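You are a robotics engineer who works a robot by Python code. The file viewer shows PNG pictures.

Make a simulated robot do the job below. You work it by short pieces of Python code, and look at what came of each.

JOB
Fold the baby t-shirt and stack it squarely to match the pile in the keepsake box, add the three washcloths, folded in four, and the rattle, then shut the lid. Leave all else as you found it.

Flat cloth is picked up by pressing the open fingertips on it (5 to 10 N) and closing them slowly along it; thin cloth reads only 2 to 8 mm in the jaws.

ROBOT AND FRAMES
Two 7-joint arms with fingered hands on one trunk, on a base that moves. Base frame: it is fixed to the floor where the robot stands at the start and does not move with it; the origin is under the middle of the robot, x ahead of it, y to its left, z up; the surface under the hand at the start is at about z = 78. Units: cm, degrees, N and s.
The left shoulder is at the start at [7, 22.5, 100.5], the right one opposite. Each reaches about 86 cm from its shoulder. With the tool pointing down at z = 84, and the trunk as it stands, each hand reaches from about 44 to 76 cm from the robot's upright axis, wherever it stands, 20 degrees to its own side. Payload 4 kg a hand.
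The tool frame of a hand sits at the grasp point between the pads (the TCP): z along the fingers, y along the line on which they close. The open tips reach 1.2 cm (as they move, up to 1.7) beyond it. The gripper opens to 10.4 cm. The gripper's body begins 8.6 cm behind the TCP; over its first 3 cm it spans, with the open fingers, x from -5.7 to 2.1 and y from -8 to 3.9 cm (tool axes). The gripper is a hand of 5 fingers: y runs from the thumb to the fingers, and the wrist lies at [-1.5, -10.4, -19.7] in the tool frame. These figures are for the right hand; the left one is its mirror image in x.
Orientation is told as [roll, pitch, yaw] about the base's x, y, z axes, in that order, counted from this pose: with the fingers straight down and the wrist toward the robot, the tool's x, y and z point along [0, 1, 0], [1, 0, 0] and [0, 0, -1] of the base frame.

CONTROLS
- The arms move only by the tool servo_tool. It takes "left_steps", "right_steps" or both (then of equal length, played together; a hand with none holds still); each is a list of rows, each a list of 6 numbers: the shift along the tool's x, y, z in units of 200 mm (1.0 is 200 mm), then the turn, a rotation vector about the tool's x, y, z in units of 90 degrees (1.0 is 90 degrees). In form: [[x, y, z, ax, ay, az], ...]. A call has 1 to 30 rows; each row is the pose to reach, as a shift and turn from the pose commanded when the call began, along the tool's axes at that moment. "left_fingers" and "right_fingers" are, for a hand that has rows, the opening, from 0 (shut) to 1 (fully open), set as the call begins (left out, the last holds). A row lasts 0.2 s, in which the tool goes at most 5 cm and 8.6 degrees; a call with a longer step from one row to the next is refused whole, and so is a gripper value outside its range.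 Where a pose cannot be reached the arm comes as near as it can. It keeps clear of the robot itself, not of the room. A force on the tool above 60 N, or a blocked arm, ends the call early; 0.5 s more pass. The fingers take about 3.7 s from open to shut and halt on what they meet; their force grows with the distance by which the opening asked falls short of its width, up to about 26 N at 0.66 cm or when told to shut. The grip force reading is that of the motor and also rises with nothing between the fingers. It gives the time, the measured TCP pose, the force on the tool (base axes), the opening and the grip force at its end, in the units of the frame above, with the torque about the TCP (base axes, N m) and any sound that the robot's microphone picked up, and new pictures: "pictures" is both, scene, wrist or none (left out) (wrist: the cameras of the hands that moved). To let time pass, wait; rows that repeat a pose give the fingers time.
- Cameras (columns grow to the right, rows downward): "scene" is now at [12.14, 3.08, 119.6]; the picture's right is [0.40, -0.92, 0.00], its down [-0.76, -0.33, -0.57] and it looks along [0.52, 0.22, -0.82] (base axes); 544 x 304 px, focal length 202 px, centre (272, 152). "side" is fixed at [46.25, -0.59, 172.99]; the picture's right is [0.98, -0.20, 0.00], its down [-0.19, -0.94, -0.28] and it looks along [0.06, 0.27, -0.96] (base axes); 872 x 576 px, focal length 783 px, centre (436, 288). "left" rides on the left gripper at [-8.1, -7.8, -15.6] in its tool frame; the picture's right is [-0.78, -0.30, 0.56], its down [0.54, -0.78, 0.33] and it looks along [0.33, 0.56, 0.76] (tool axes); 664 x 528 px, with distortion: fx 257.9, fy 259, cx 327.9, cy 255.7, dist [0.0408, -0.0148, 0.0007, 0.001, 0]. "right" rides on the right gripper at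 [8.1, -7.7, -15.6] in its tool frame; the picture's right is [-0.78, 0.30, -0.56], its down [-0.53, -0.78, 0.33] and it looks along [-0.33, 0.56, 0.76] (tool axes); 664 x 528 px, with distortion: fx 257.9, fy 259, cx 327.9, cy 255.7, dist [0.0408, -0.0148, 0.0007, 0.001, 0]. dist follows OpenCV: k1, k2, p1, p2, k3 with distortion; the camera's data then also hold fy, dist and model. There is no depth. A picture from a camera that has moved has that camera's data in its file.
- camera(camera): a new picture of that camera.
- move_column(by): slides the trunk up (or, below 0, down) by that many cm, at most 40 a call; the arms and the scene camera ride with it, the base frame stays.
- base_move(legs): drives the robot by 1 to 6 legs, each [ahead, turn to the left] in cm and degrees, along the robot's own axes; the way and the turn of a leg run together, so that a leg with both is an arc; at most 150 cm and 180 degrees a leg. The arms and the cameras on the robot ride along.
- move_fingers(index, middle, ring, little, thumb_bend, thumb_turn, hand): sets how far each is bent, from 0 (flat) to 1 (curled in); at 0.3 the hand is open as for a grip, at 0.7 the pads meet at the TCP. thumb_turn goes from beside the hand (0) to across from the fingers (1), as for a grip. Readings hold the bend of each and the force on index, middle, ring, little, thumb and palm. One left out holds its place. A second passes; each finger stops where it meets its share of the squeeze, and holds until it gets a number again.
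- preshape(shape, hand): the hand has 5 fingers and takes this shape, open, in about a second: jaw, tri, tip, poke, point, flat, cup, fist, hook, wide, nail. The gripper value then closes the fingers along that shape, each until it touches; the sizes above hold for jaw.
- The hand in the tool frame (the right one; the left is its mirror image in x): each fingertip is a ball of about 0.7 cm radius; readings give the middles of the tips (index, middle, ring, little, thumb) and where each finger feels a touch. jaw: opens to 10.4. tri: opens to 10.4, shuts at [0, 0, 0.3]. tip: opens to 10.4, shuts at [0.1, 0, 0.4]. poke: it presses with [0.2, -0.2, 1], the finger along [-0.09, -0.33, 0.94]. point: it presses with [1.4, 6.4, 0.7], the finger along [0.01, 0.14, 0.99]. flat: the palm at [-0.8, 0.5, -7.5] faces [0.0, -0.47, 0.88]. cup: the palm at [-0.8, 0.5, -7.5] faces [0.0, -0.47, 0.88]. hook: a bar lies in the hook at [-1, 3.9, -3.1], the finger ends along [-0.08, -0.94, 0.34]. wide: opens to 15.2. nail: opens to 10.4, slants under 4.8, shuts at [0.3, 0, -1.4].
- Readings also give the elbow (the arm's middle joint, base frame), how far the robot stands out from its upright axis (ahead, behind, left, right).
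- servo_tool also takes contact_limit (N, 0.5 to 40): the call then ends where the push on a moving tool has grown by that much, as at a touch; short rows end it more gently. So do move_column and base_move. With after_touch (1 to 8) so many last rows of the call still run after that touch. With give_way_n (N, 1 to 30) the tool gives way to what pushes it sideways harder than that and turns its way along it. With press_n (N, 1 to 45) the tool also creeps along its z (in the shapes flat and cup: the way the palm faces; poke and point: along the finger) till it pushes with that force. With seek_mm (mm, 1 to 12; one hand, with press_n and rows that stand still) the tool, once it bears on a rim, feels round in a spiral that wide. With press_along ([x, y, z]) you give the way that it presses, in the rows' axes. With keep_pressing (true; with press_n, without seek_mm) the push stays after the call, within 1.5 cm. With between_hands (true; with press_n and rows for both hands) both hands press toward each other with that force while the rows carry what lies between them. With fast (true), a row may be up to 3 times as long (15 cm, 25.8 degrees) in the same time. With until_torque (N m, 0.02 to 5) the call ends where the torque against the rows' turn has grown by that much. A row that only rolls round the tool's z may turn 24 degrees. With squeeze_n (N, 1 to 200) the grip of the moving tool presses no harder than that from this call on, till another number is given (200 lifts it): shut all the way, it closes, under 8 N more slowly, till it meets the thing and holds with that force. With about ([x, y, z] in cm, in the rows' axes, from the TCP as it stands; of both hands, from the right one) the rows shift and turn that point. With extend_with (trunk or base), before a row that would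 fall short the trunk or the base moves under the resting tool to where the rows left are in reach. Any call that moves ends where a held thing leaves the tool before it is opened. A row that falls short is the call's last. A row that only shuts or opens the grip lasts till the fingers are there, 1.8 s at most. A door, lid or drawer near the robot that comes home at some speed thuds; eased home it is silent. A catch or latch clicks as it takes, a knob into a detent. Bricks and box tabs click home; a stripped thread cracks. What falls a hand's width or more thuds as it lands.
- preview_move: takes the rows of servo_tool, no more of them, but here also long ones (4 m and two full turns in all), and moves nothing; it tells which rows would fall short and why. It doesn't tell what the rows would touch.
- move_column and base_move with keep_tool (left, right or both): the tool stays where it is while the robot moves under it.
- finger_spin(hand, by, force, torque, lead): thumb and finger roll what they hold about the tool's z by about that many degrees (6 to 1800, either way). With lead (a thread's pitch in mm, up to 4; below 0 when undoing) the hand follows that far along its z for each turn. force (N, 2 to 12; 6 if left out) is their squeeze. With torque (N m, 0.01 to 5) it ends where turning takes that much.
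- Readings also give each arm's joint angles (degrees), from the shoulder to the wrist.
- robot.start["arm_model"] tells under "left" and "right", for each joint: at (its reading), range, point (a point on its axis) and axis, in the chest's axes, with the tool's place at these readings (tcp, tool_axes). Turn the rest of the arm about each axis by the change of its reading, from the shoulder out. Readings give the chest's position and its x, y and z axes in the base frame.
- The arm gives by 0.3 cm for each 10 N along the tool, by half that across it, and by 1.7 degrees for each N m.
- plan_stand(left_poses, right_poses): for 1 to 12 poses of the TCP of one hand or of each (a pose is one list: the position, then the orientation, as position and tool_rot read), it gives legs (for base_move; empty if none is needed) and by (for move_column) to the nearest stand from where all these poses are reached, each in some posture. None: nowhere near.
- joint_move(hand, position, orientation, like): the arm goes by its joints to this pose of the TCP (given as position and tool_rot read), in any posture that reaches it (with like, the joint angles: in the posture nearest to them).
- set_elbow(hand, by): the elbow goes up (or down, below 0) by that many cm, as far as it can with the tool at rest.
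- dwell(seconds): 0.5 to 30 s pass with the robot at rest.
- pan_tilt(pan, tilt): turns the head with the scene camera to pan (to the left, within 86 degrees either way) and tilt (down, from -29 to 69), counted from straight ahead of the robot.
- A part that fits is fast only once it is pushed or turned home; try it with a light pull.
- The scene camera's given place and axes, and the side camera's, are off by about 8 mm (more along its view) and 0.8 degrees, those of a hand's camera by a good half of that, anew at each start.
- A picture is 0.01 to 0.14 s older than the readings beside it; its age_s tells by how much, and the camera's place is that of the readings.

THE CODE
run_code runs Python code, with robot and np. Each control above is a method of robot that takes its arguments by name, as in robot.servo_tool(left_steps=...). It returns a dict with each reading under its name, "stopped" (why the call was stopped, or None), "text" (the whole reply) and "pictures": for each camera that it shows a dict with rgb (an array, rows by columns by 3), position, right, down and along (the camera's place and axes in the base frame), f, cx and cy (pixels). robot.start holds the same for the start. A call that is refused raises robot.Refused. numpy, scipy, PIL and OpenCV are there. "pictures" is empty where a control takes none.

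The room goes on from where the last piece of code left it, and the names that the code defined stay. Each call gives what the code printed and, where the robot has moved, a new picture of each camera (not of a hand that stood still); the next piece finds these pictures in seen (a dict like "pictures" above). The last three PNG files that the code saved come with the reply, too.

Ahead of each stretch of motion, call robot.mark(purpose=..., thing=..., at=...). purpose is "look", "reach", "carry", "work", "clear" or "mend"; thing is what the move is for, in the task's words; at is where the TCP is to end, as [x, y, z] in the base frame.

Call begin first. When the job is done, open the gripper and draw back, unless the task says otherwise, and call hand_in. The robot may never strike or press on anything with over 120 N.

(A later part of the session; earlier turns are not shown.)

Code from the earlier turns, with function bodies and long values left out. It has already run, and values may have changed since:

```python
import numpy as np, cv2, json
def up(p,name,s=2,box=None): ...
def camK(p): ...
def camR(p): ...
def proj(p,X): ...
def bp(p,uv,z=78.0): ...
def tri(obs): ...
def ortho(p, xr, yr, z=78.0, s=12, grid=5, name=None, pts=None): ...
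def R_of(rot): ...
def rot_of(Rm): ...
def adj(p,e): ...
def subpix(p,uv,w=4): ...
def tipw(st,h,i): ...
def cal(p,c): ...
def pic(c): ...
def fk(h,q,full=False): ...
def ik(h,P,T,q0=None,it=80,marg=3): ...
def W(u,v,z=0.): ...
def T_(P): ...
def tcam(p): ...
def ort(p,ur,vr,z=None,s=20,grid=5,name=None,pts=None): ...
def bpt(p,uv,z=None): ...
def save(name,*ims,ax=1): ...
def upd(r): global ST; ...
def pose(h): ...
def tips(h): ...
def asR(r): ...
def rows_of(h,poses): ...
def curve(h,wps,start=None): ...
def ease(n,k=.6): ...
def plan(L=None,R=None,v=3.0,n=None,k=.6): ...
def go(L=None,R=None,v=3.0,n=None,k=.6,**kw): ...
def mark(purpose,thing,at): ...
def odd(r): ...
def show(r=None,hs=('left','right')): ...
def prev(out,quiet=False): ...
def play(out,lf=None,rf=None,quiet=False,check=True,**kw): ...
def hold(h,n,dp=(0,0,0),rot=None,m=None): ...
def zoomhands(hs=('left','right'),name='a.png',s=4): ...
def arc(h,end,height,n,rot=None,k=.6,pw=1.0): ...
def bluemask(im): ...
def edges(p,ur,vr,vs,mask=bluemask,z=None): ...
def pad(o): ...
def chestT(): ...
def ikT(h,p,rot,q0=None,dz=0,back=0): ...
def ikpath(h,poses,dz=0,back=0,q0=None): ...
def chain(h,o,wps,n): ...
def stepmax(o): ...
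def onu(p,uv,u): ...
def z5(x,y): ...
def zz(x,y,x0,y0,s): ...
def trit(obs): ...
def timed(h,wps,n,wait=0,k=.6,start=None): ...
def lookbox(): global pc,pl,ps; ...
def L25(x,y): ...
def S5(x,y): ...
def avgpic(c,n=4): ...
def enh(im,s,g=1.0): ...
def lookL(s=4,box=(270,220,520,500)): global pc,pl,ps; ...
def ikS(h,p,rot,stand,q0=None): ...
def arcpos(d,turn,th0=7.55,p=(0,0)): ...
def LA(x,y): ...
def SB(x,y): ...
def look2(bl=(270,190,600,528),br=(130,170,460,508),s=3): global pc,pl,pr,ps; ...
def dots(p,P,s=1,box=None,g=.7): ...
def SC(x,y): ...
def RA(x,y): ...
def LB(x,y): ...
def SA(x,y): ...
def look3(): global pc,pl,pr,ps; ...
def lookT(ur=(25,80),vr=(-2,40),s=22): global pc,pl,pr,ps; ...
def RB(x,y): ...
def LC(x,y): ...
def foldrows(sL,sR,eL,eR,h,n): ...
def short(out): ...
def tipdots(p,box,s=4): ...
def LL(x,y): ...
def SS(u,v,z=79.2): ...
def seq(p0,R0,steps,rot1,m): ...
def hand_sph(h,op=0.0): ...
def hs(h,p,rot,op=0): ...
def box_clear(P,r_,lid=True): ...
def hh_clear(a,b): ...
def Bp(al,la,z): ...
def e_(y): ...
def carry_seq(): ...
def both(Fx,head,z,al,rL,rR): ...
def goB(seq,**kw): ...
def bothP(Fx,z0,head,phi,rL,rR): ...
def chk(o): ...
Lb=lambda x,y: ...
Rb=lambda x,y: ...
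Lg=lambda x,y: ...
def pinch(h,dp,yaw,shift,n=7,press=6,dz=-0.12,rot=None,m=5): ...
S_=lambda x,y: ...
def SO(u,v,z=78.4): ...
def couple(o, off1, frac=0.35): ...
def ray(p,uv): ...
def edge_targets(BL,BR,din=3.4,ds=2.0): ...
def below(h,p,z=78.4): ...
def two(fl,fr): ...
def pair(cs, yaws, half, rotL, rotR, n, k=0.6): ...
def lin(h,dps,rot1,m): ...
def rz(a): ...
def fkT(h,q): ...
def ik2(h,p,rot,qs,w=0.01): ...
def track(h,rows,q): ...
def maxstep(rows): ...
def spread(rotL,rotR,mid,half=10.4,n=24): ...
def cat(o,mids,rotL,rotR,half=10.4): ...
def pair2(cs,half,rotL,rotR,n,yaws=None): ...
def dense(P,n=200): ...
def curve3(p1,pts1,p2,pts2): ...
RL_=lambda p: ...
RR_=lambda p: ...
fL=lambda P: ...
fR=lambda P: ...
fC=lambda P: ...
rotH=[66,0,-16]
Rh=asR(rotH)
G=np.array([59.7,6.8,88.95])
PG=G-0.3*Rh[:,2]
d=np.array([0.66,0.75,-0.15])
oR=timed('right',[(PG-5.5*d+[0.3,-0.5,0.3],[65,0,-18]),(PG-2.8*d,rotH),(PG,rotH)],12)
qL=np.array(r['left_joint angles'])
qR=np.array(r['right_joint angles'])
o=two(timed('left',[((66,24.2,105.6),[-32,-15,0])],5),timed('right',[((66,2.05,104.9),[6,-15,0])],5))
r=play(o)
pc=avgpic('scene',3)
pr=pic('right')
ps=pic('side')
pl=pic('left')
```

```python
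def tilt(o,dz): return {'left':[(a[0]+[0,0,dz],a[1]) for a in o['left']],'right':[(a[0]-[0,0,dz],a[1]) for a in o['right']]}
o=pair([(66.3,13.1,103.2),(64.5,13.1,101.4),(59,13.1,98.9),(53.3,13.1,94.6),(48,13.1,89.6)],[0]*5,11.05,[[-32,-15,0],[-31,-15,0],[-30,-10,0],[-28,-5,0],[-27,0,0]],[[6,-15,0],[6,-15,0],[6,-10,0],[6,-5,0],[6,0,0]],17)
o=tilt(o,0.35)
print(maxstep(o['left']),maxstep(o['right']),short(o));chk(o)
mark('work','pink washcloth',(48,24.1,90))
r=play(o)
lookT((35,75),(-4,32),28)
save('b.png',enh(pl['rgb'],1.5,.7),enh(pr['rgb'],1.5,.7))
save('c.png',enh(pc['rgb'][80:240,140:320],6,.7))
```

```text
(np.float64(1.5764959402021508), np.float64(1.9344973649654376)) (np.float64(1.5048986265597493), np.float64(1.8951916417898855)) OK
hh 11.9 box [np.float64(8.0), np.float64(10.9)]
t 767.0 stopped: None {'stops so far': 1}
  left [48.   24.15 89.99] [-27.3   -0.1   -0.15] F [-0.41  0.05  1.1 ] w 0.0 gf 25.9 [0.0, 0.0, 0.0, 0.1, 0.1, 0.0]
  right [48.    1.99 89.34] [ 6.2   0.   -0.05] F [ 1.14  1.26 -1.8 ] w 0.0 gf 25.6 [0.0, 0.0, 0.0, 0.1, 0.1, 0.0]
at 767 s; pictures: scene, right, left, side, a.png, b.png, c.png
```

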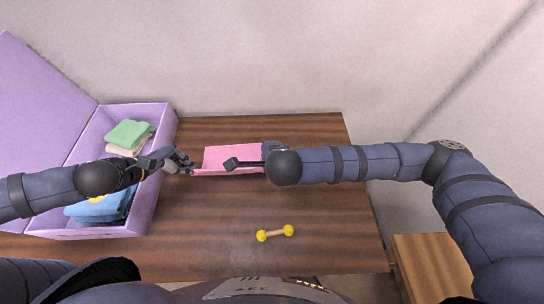

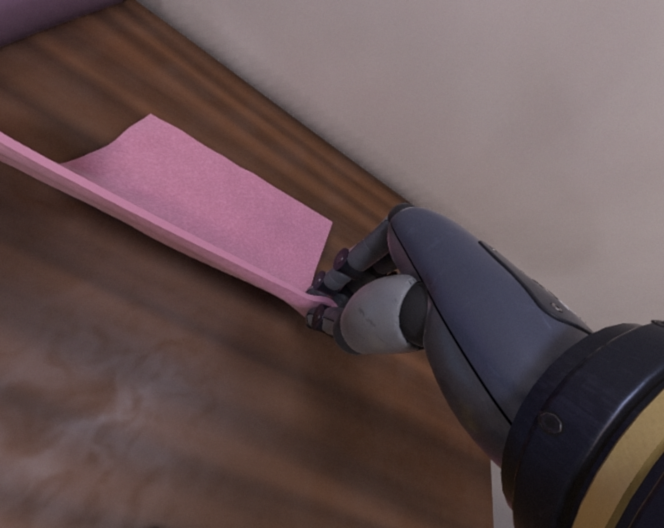

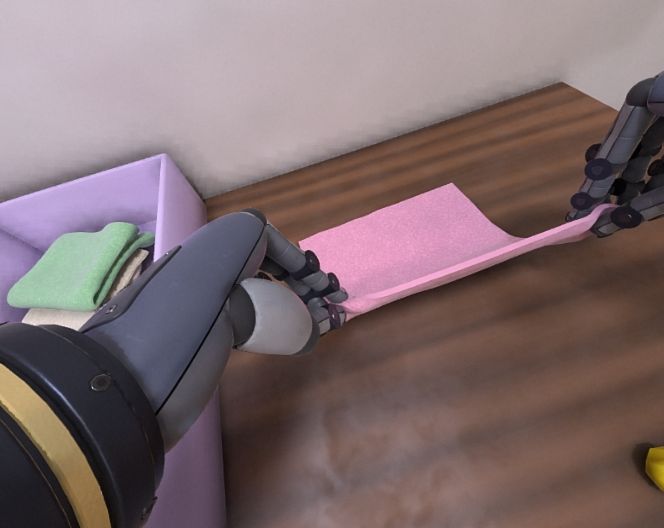

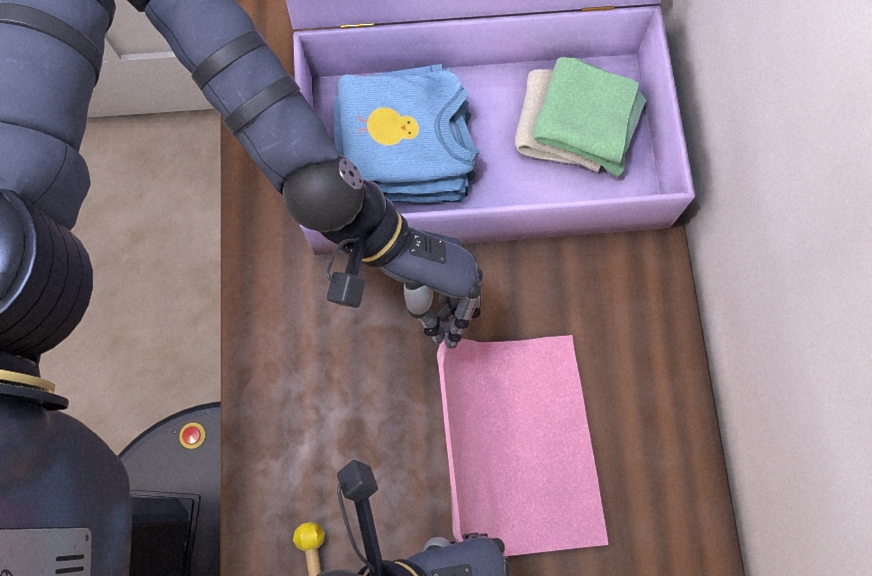

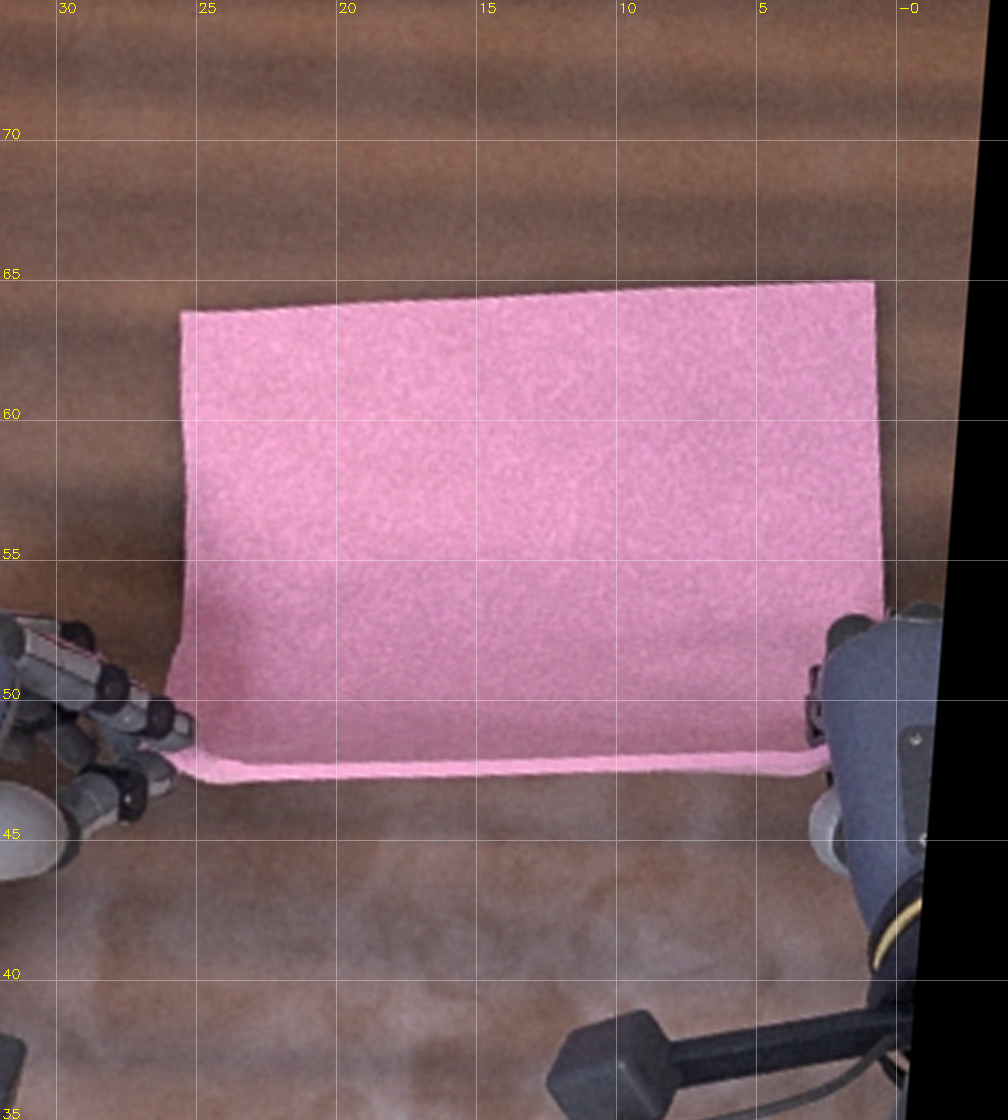

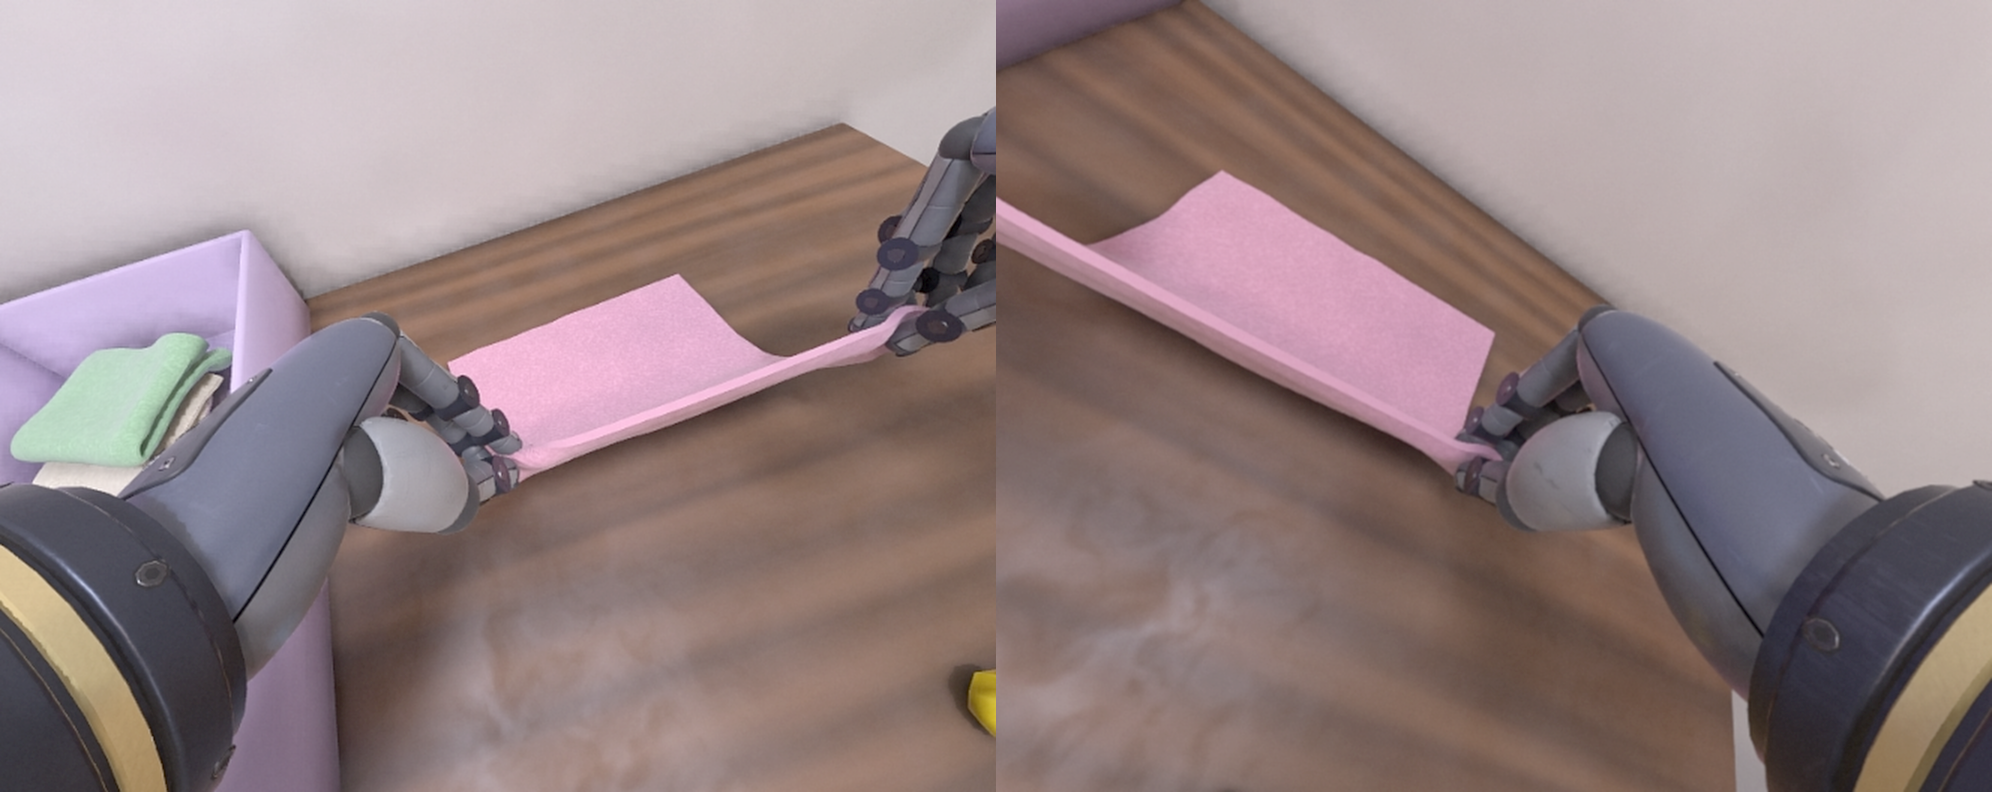

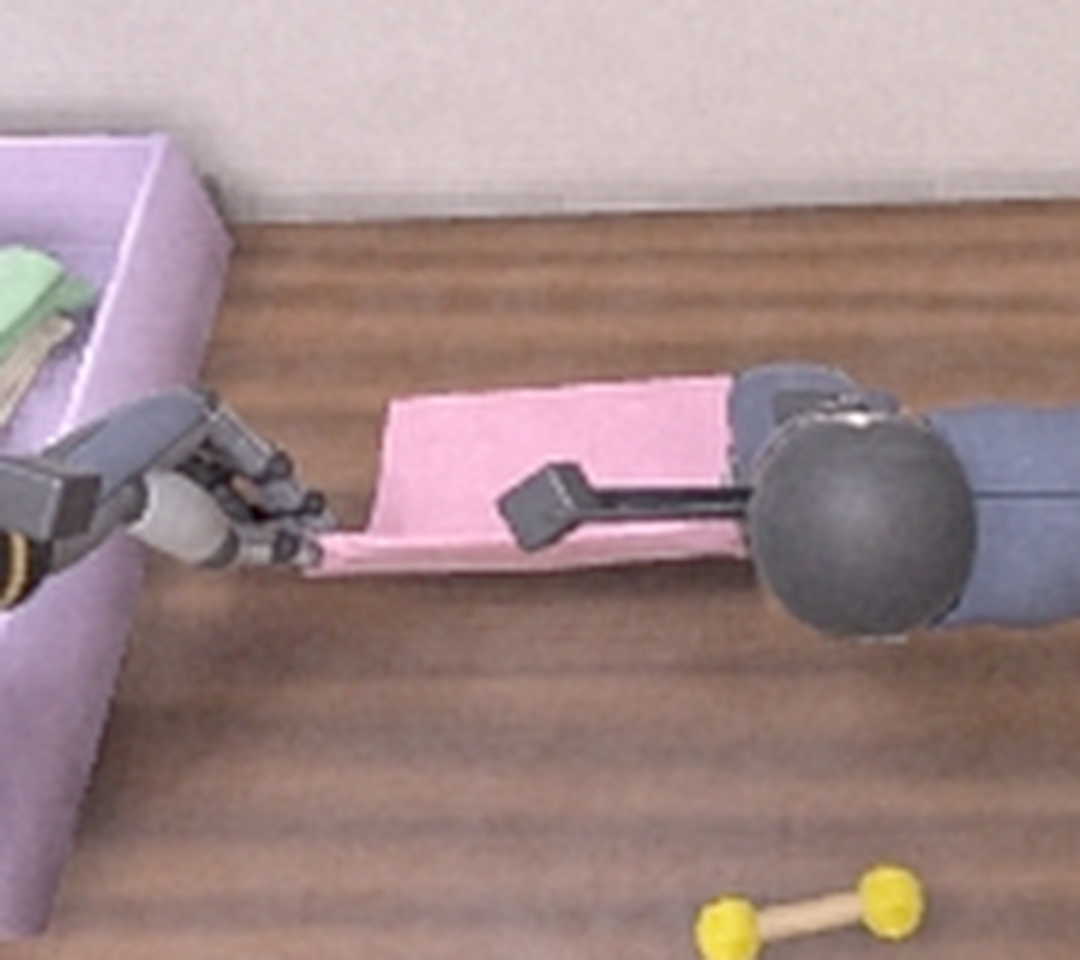

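```python
sE=[(441,352),(443,380),(447,430),(451,480),(455,525),(457,540)]
print(np.round(curve3(pl,[(362,301),(420,281),(480,259),(540,236),(580,220)],ps,sE),1))
print(np.round(curve3(pr,[(5,138),(80,182),(160,224),(240,265),(295,292)],ps,sE),1))
save('a.png',enh(ps['rgb'][310:576,400:620],5,.7))
```

```text
[[47.4 21.9 90. ]
 [47.3 17.5 90. ]
 [47.4 12.8 90.2]
 [47.4  8.4 90.5]
 [47.4  5.5 90.8]]
[[47.4 20.8 90.1]
 [47.4 17.5 89.7]
 [47.4 13.3 89.8]
 [47.4  8.4 89.9]
 [47.4  4.5 90.1]]
at 767 s; pictures: a.png
```

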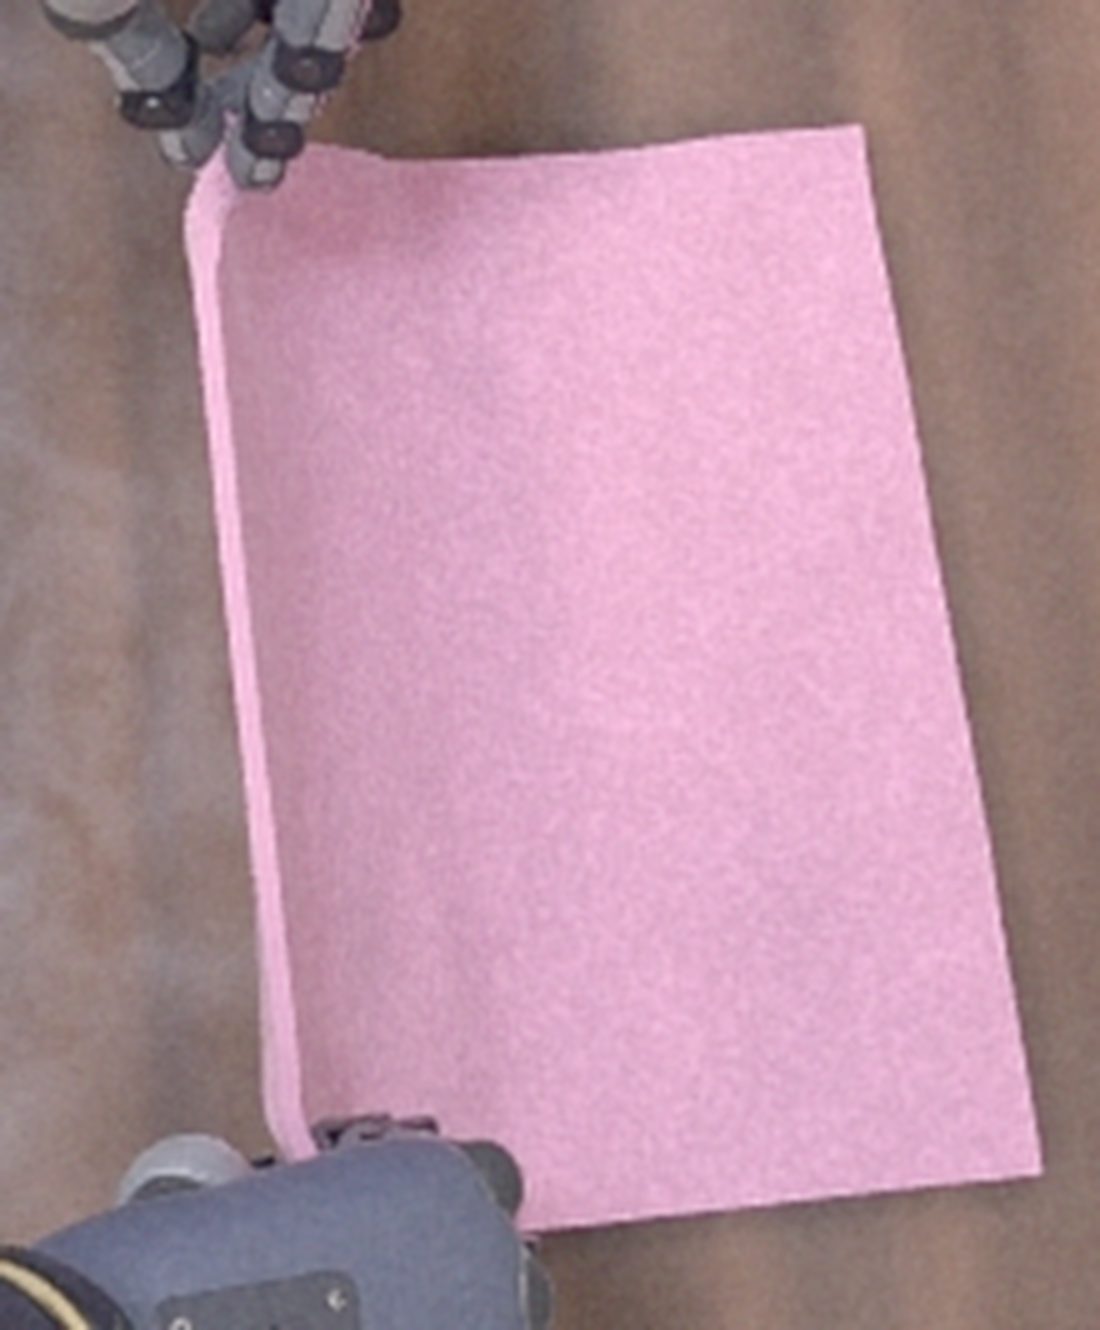

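```python
o=pair([(51.5,13.15,89.0),(55.3,13.2,86.9),(58.8,13.25,83.9),(61.6,13.3,81.4)],[0]*4,11.05,[[-26,4,0],[-25,10,0],[-24,16,0],[-22,22,0]],[[6,4,0],[6,10,0],[6,16,0],[5,22,0]],13)
o={'left':[(a[0]+[0,0,0.35-0.2*i/12],a[1]) for i,a in enumerate(o['left'])],'right':[(a[0]-[0,0,0.35-0.2*i/12],a[1]) for i,a in enumerate(o['right'])]}
print(maxstep(o['left']),maxstep(o['right']),short(o));chk(o)
mark('work','pink washcloth',(61.6,24.35,81.5))
r=play(o)
lookT((42,72),(-3,31),32)
save('b.png',enh(pl['rgb'],1.5,.7),enh(pr['rgb'],1.5,.7))
save('c.png',enh(pc['rgb'][90:220,160:310],8,.7))
```

```text
(np.float64(2.2485007446403156), np.float64(1.6516358231588755)) (np.float64(2.2015989966489684), np.float64(1.6160379307721373)) OK
hh 10.0 box [np.float64(4.9), np.float64(11.4)]
t 770.3 stopped: None {'stops so far': 1}
  left [61.6  24.41 81.51] [-21.6   21.9    0.55] F [-0.59  0.63  0.1 ] w 0.0 gf 25.9 [0.1, 0.0, 0.0, 0.0, 0.1, 0.0]
  right [61.53  2.29 81.24] [ 4.8  22.1   0.35] F [-0.29 -0.85 -0.5 ] w 0.0 gf 26.0 [0.0, 0.1, 0.0, 0.1, 0.1, 0.1]
at 770 s; pictures: scene, right, left, side, a.png, b.png, c.png
```

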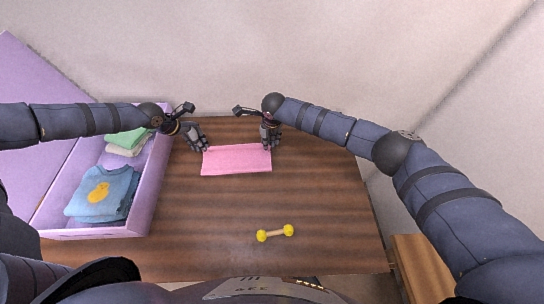

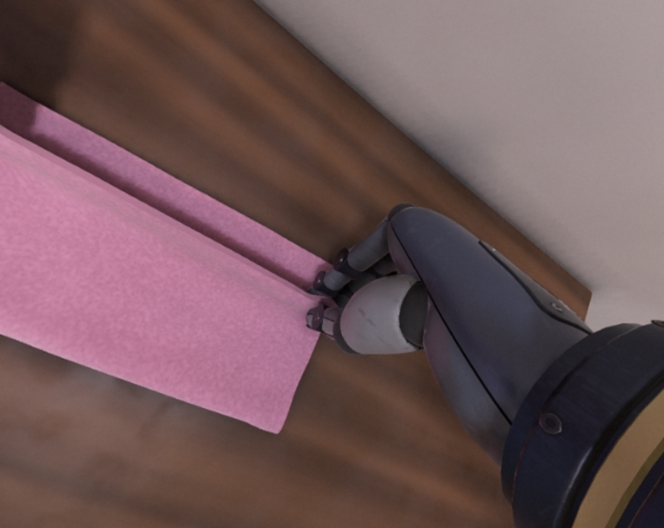

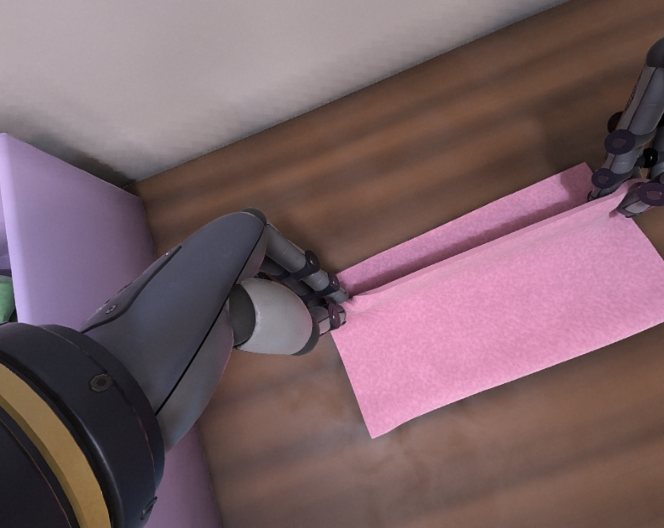

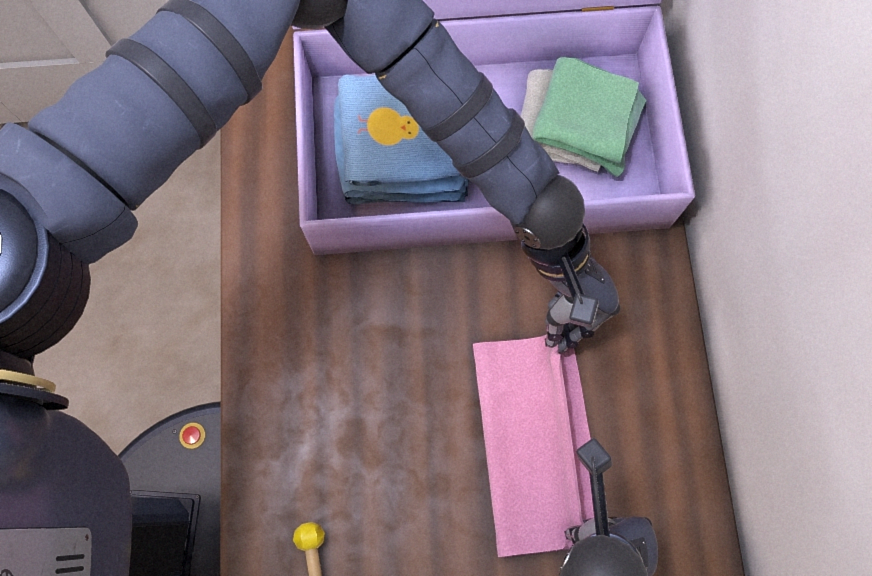

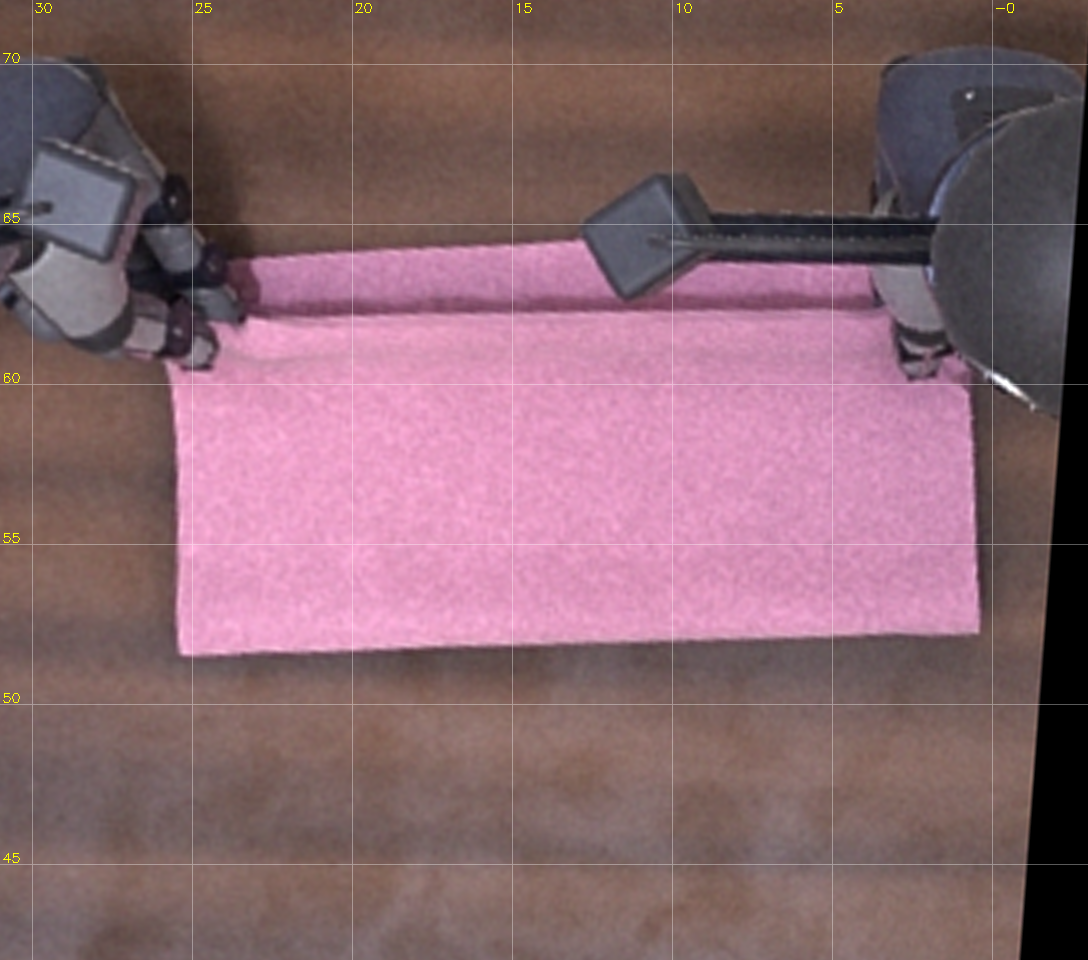

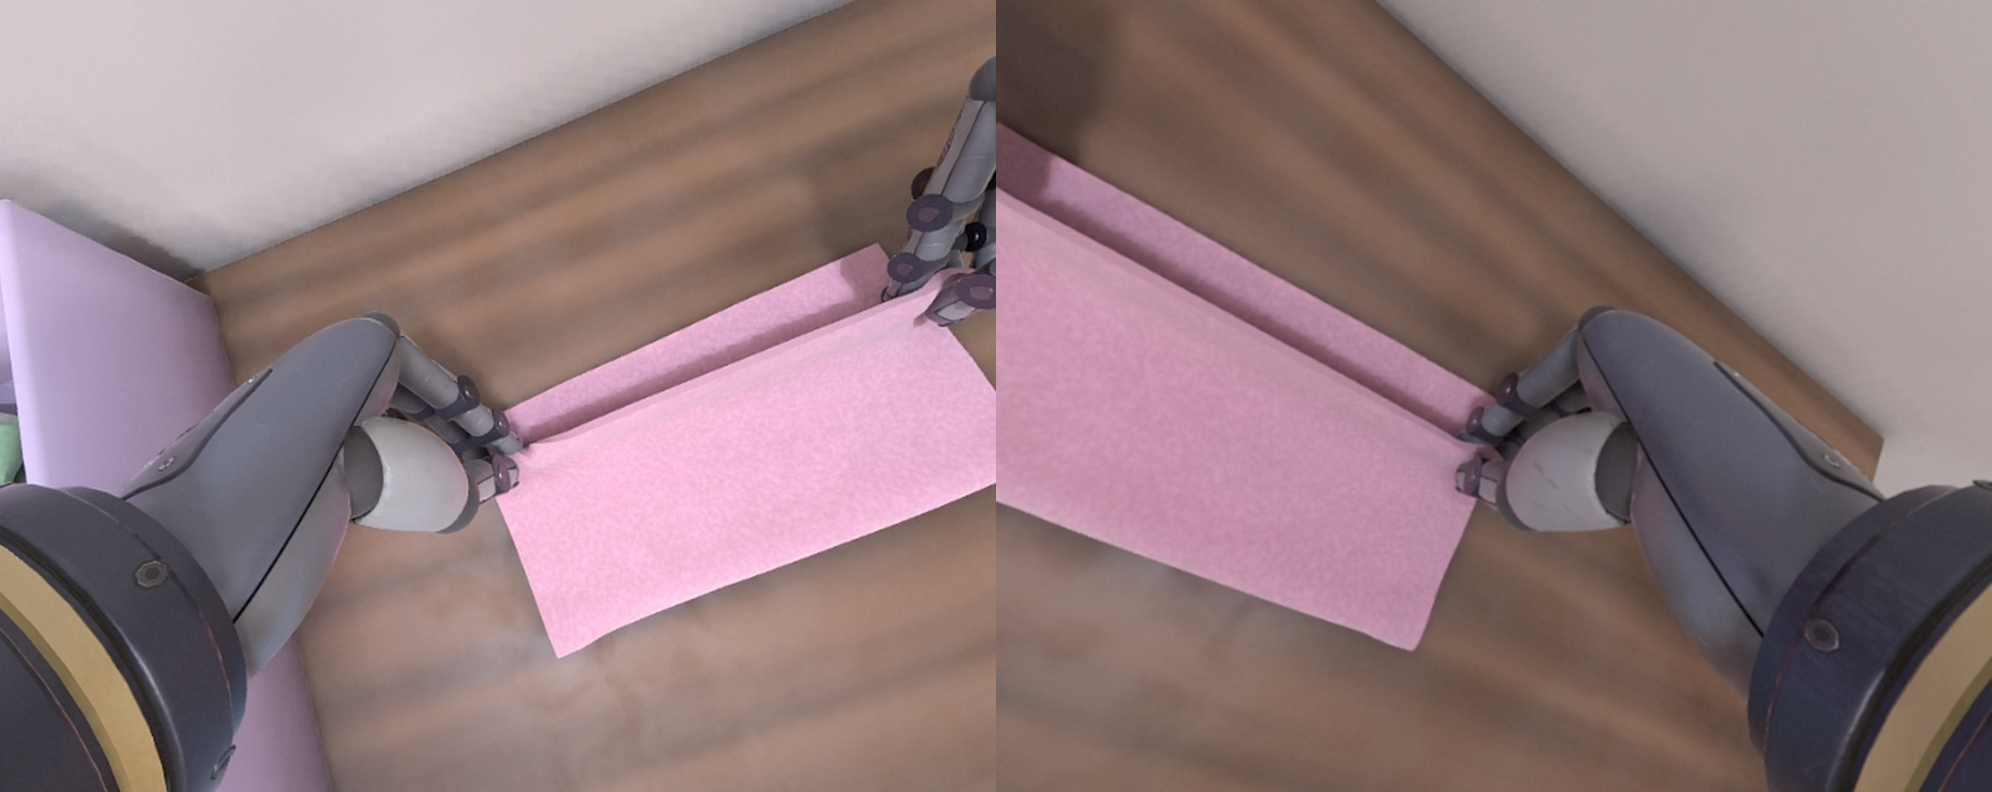

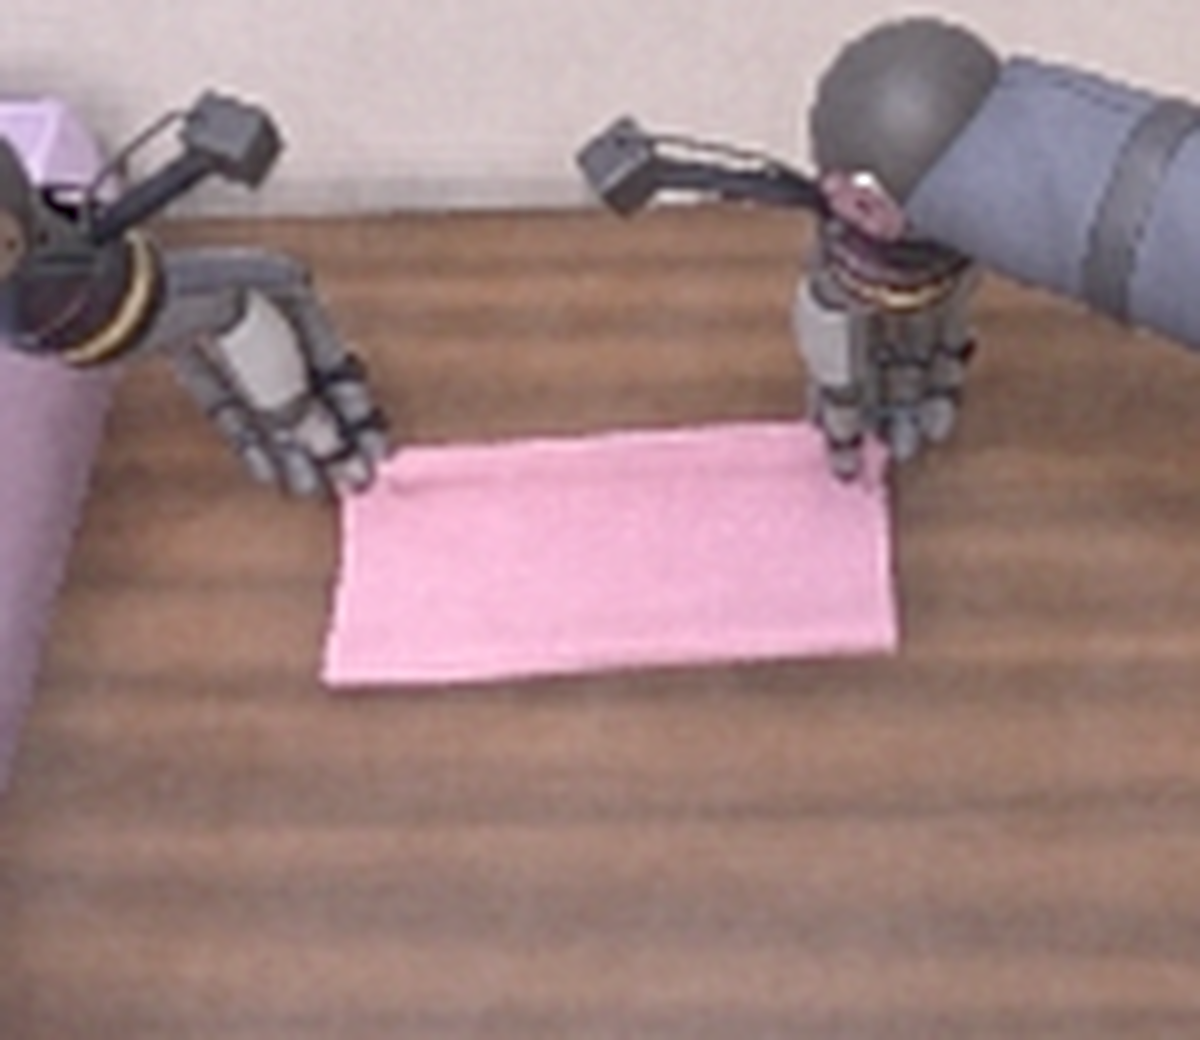

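```python
o=two(hold('left',3,(0.35,0,0)),hold('right',3,(1.1,0.05,0)))
mark('work','pink washcloth',(62,24.4,81.5))
r=play(o,quiet=True)
dps=[(0,0,0),(0.15,0,0),(0.5,0,0),(1.2,0,0),(2.2,0,0.1),(3.3,0,0.5),(4.1,0,1.5),(4.4,0,3.0)]
o=two(lin('left',dps,[-18,12,-4],8),lin('right',dps,[6,12,0],8))
mark('clear','pink washcloth',(66.4,24.4,84.5))
r=play(o,lf=0.24,rf=0.24,quiet=True)
o=two(timed('left',[((63,24,87),[-9,3,-45]),((58.8,23.6,84),[0,-7,-89])],15),timed('right',[((62,-6,89),[8,5,3]),((53,-16,92),[8,0,8])],15))
print(maxstep(o['left']),maxstep(o['right']),short(o));chk(o)
mark('reach','pink washcloth',(58.8,23.6,84))
r=play(o,lf=0.42)
print(r['left_joint angles'],r['right_joint angles'])
lookT((42,72),(-3,31),32)
save('b.png',enh(pl['rgb'],1.5,.7),enh(pr['rgb'][0:300,0:300],2.6,.7))
save('c.png',enh(pc['rgb'][90:220,160:310],8,.7))
```

```text
(np.float64(7.690931081478068), np.float64(0.7968526585420357)) (np.float64(1.4616142701368162), np.float64(2.081848263700057)) OK
hh 10.2 box [np.float64(6.9), np.float64(7.6)]
t 777.0 stopped: None {'stops so far': 1}
  left [58.71 23.57 84.01] [  0.    -7.3  -89.35] F [1.58 1.02 0.4 ] w 4.3 gf 0.0 [0.1, 0.0, 0.0, 0.0, 0.0, 0.0]
  right [ 52.99 -16.    91.95] [8.1  0.2  7.95] F [ 0.81  1.52 -1.2 ] w 2.57 gf 0.0 [0.0, 0.1, 0.1, 0.0, 0.0, 0.1]
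[68.2, 63.6, -96.1, 85.9, 132.4, -48.7, -86.5] [64.5, 51.1, -82.3, 121.9, 41.6, -62.0, 64.6]
at 777 s; pictures: scene, right, left, side, a.png, b.png, c.png
```

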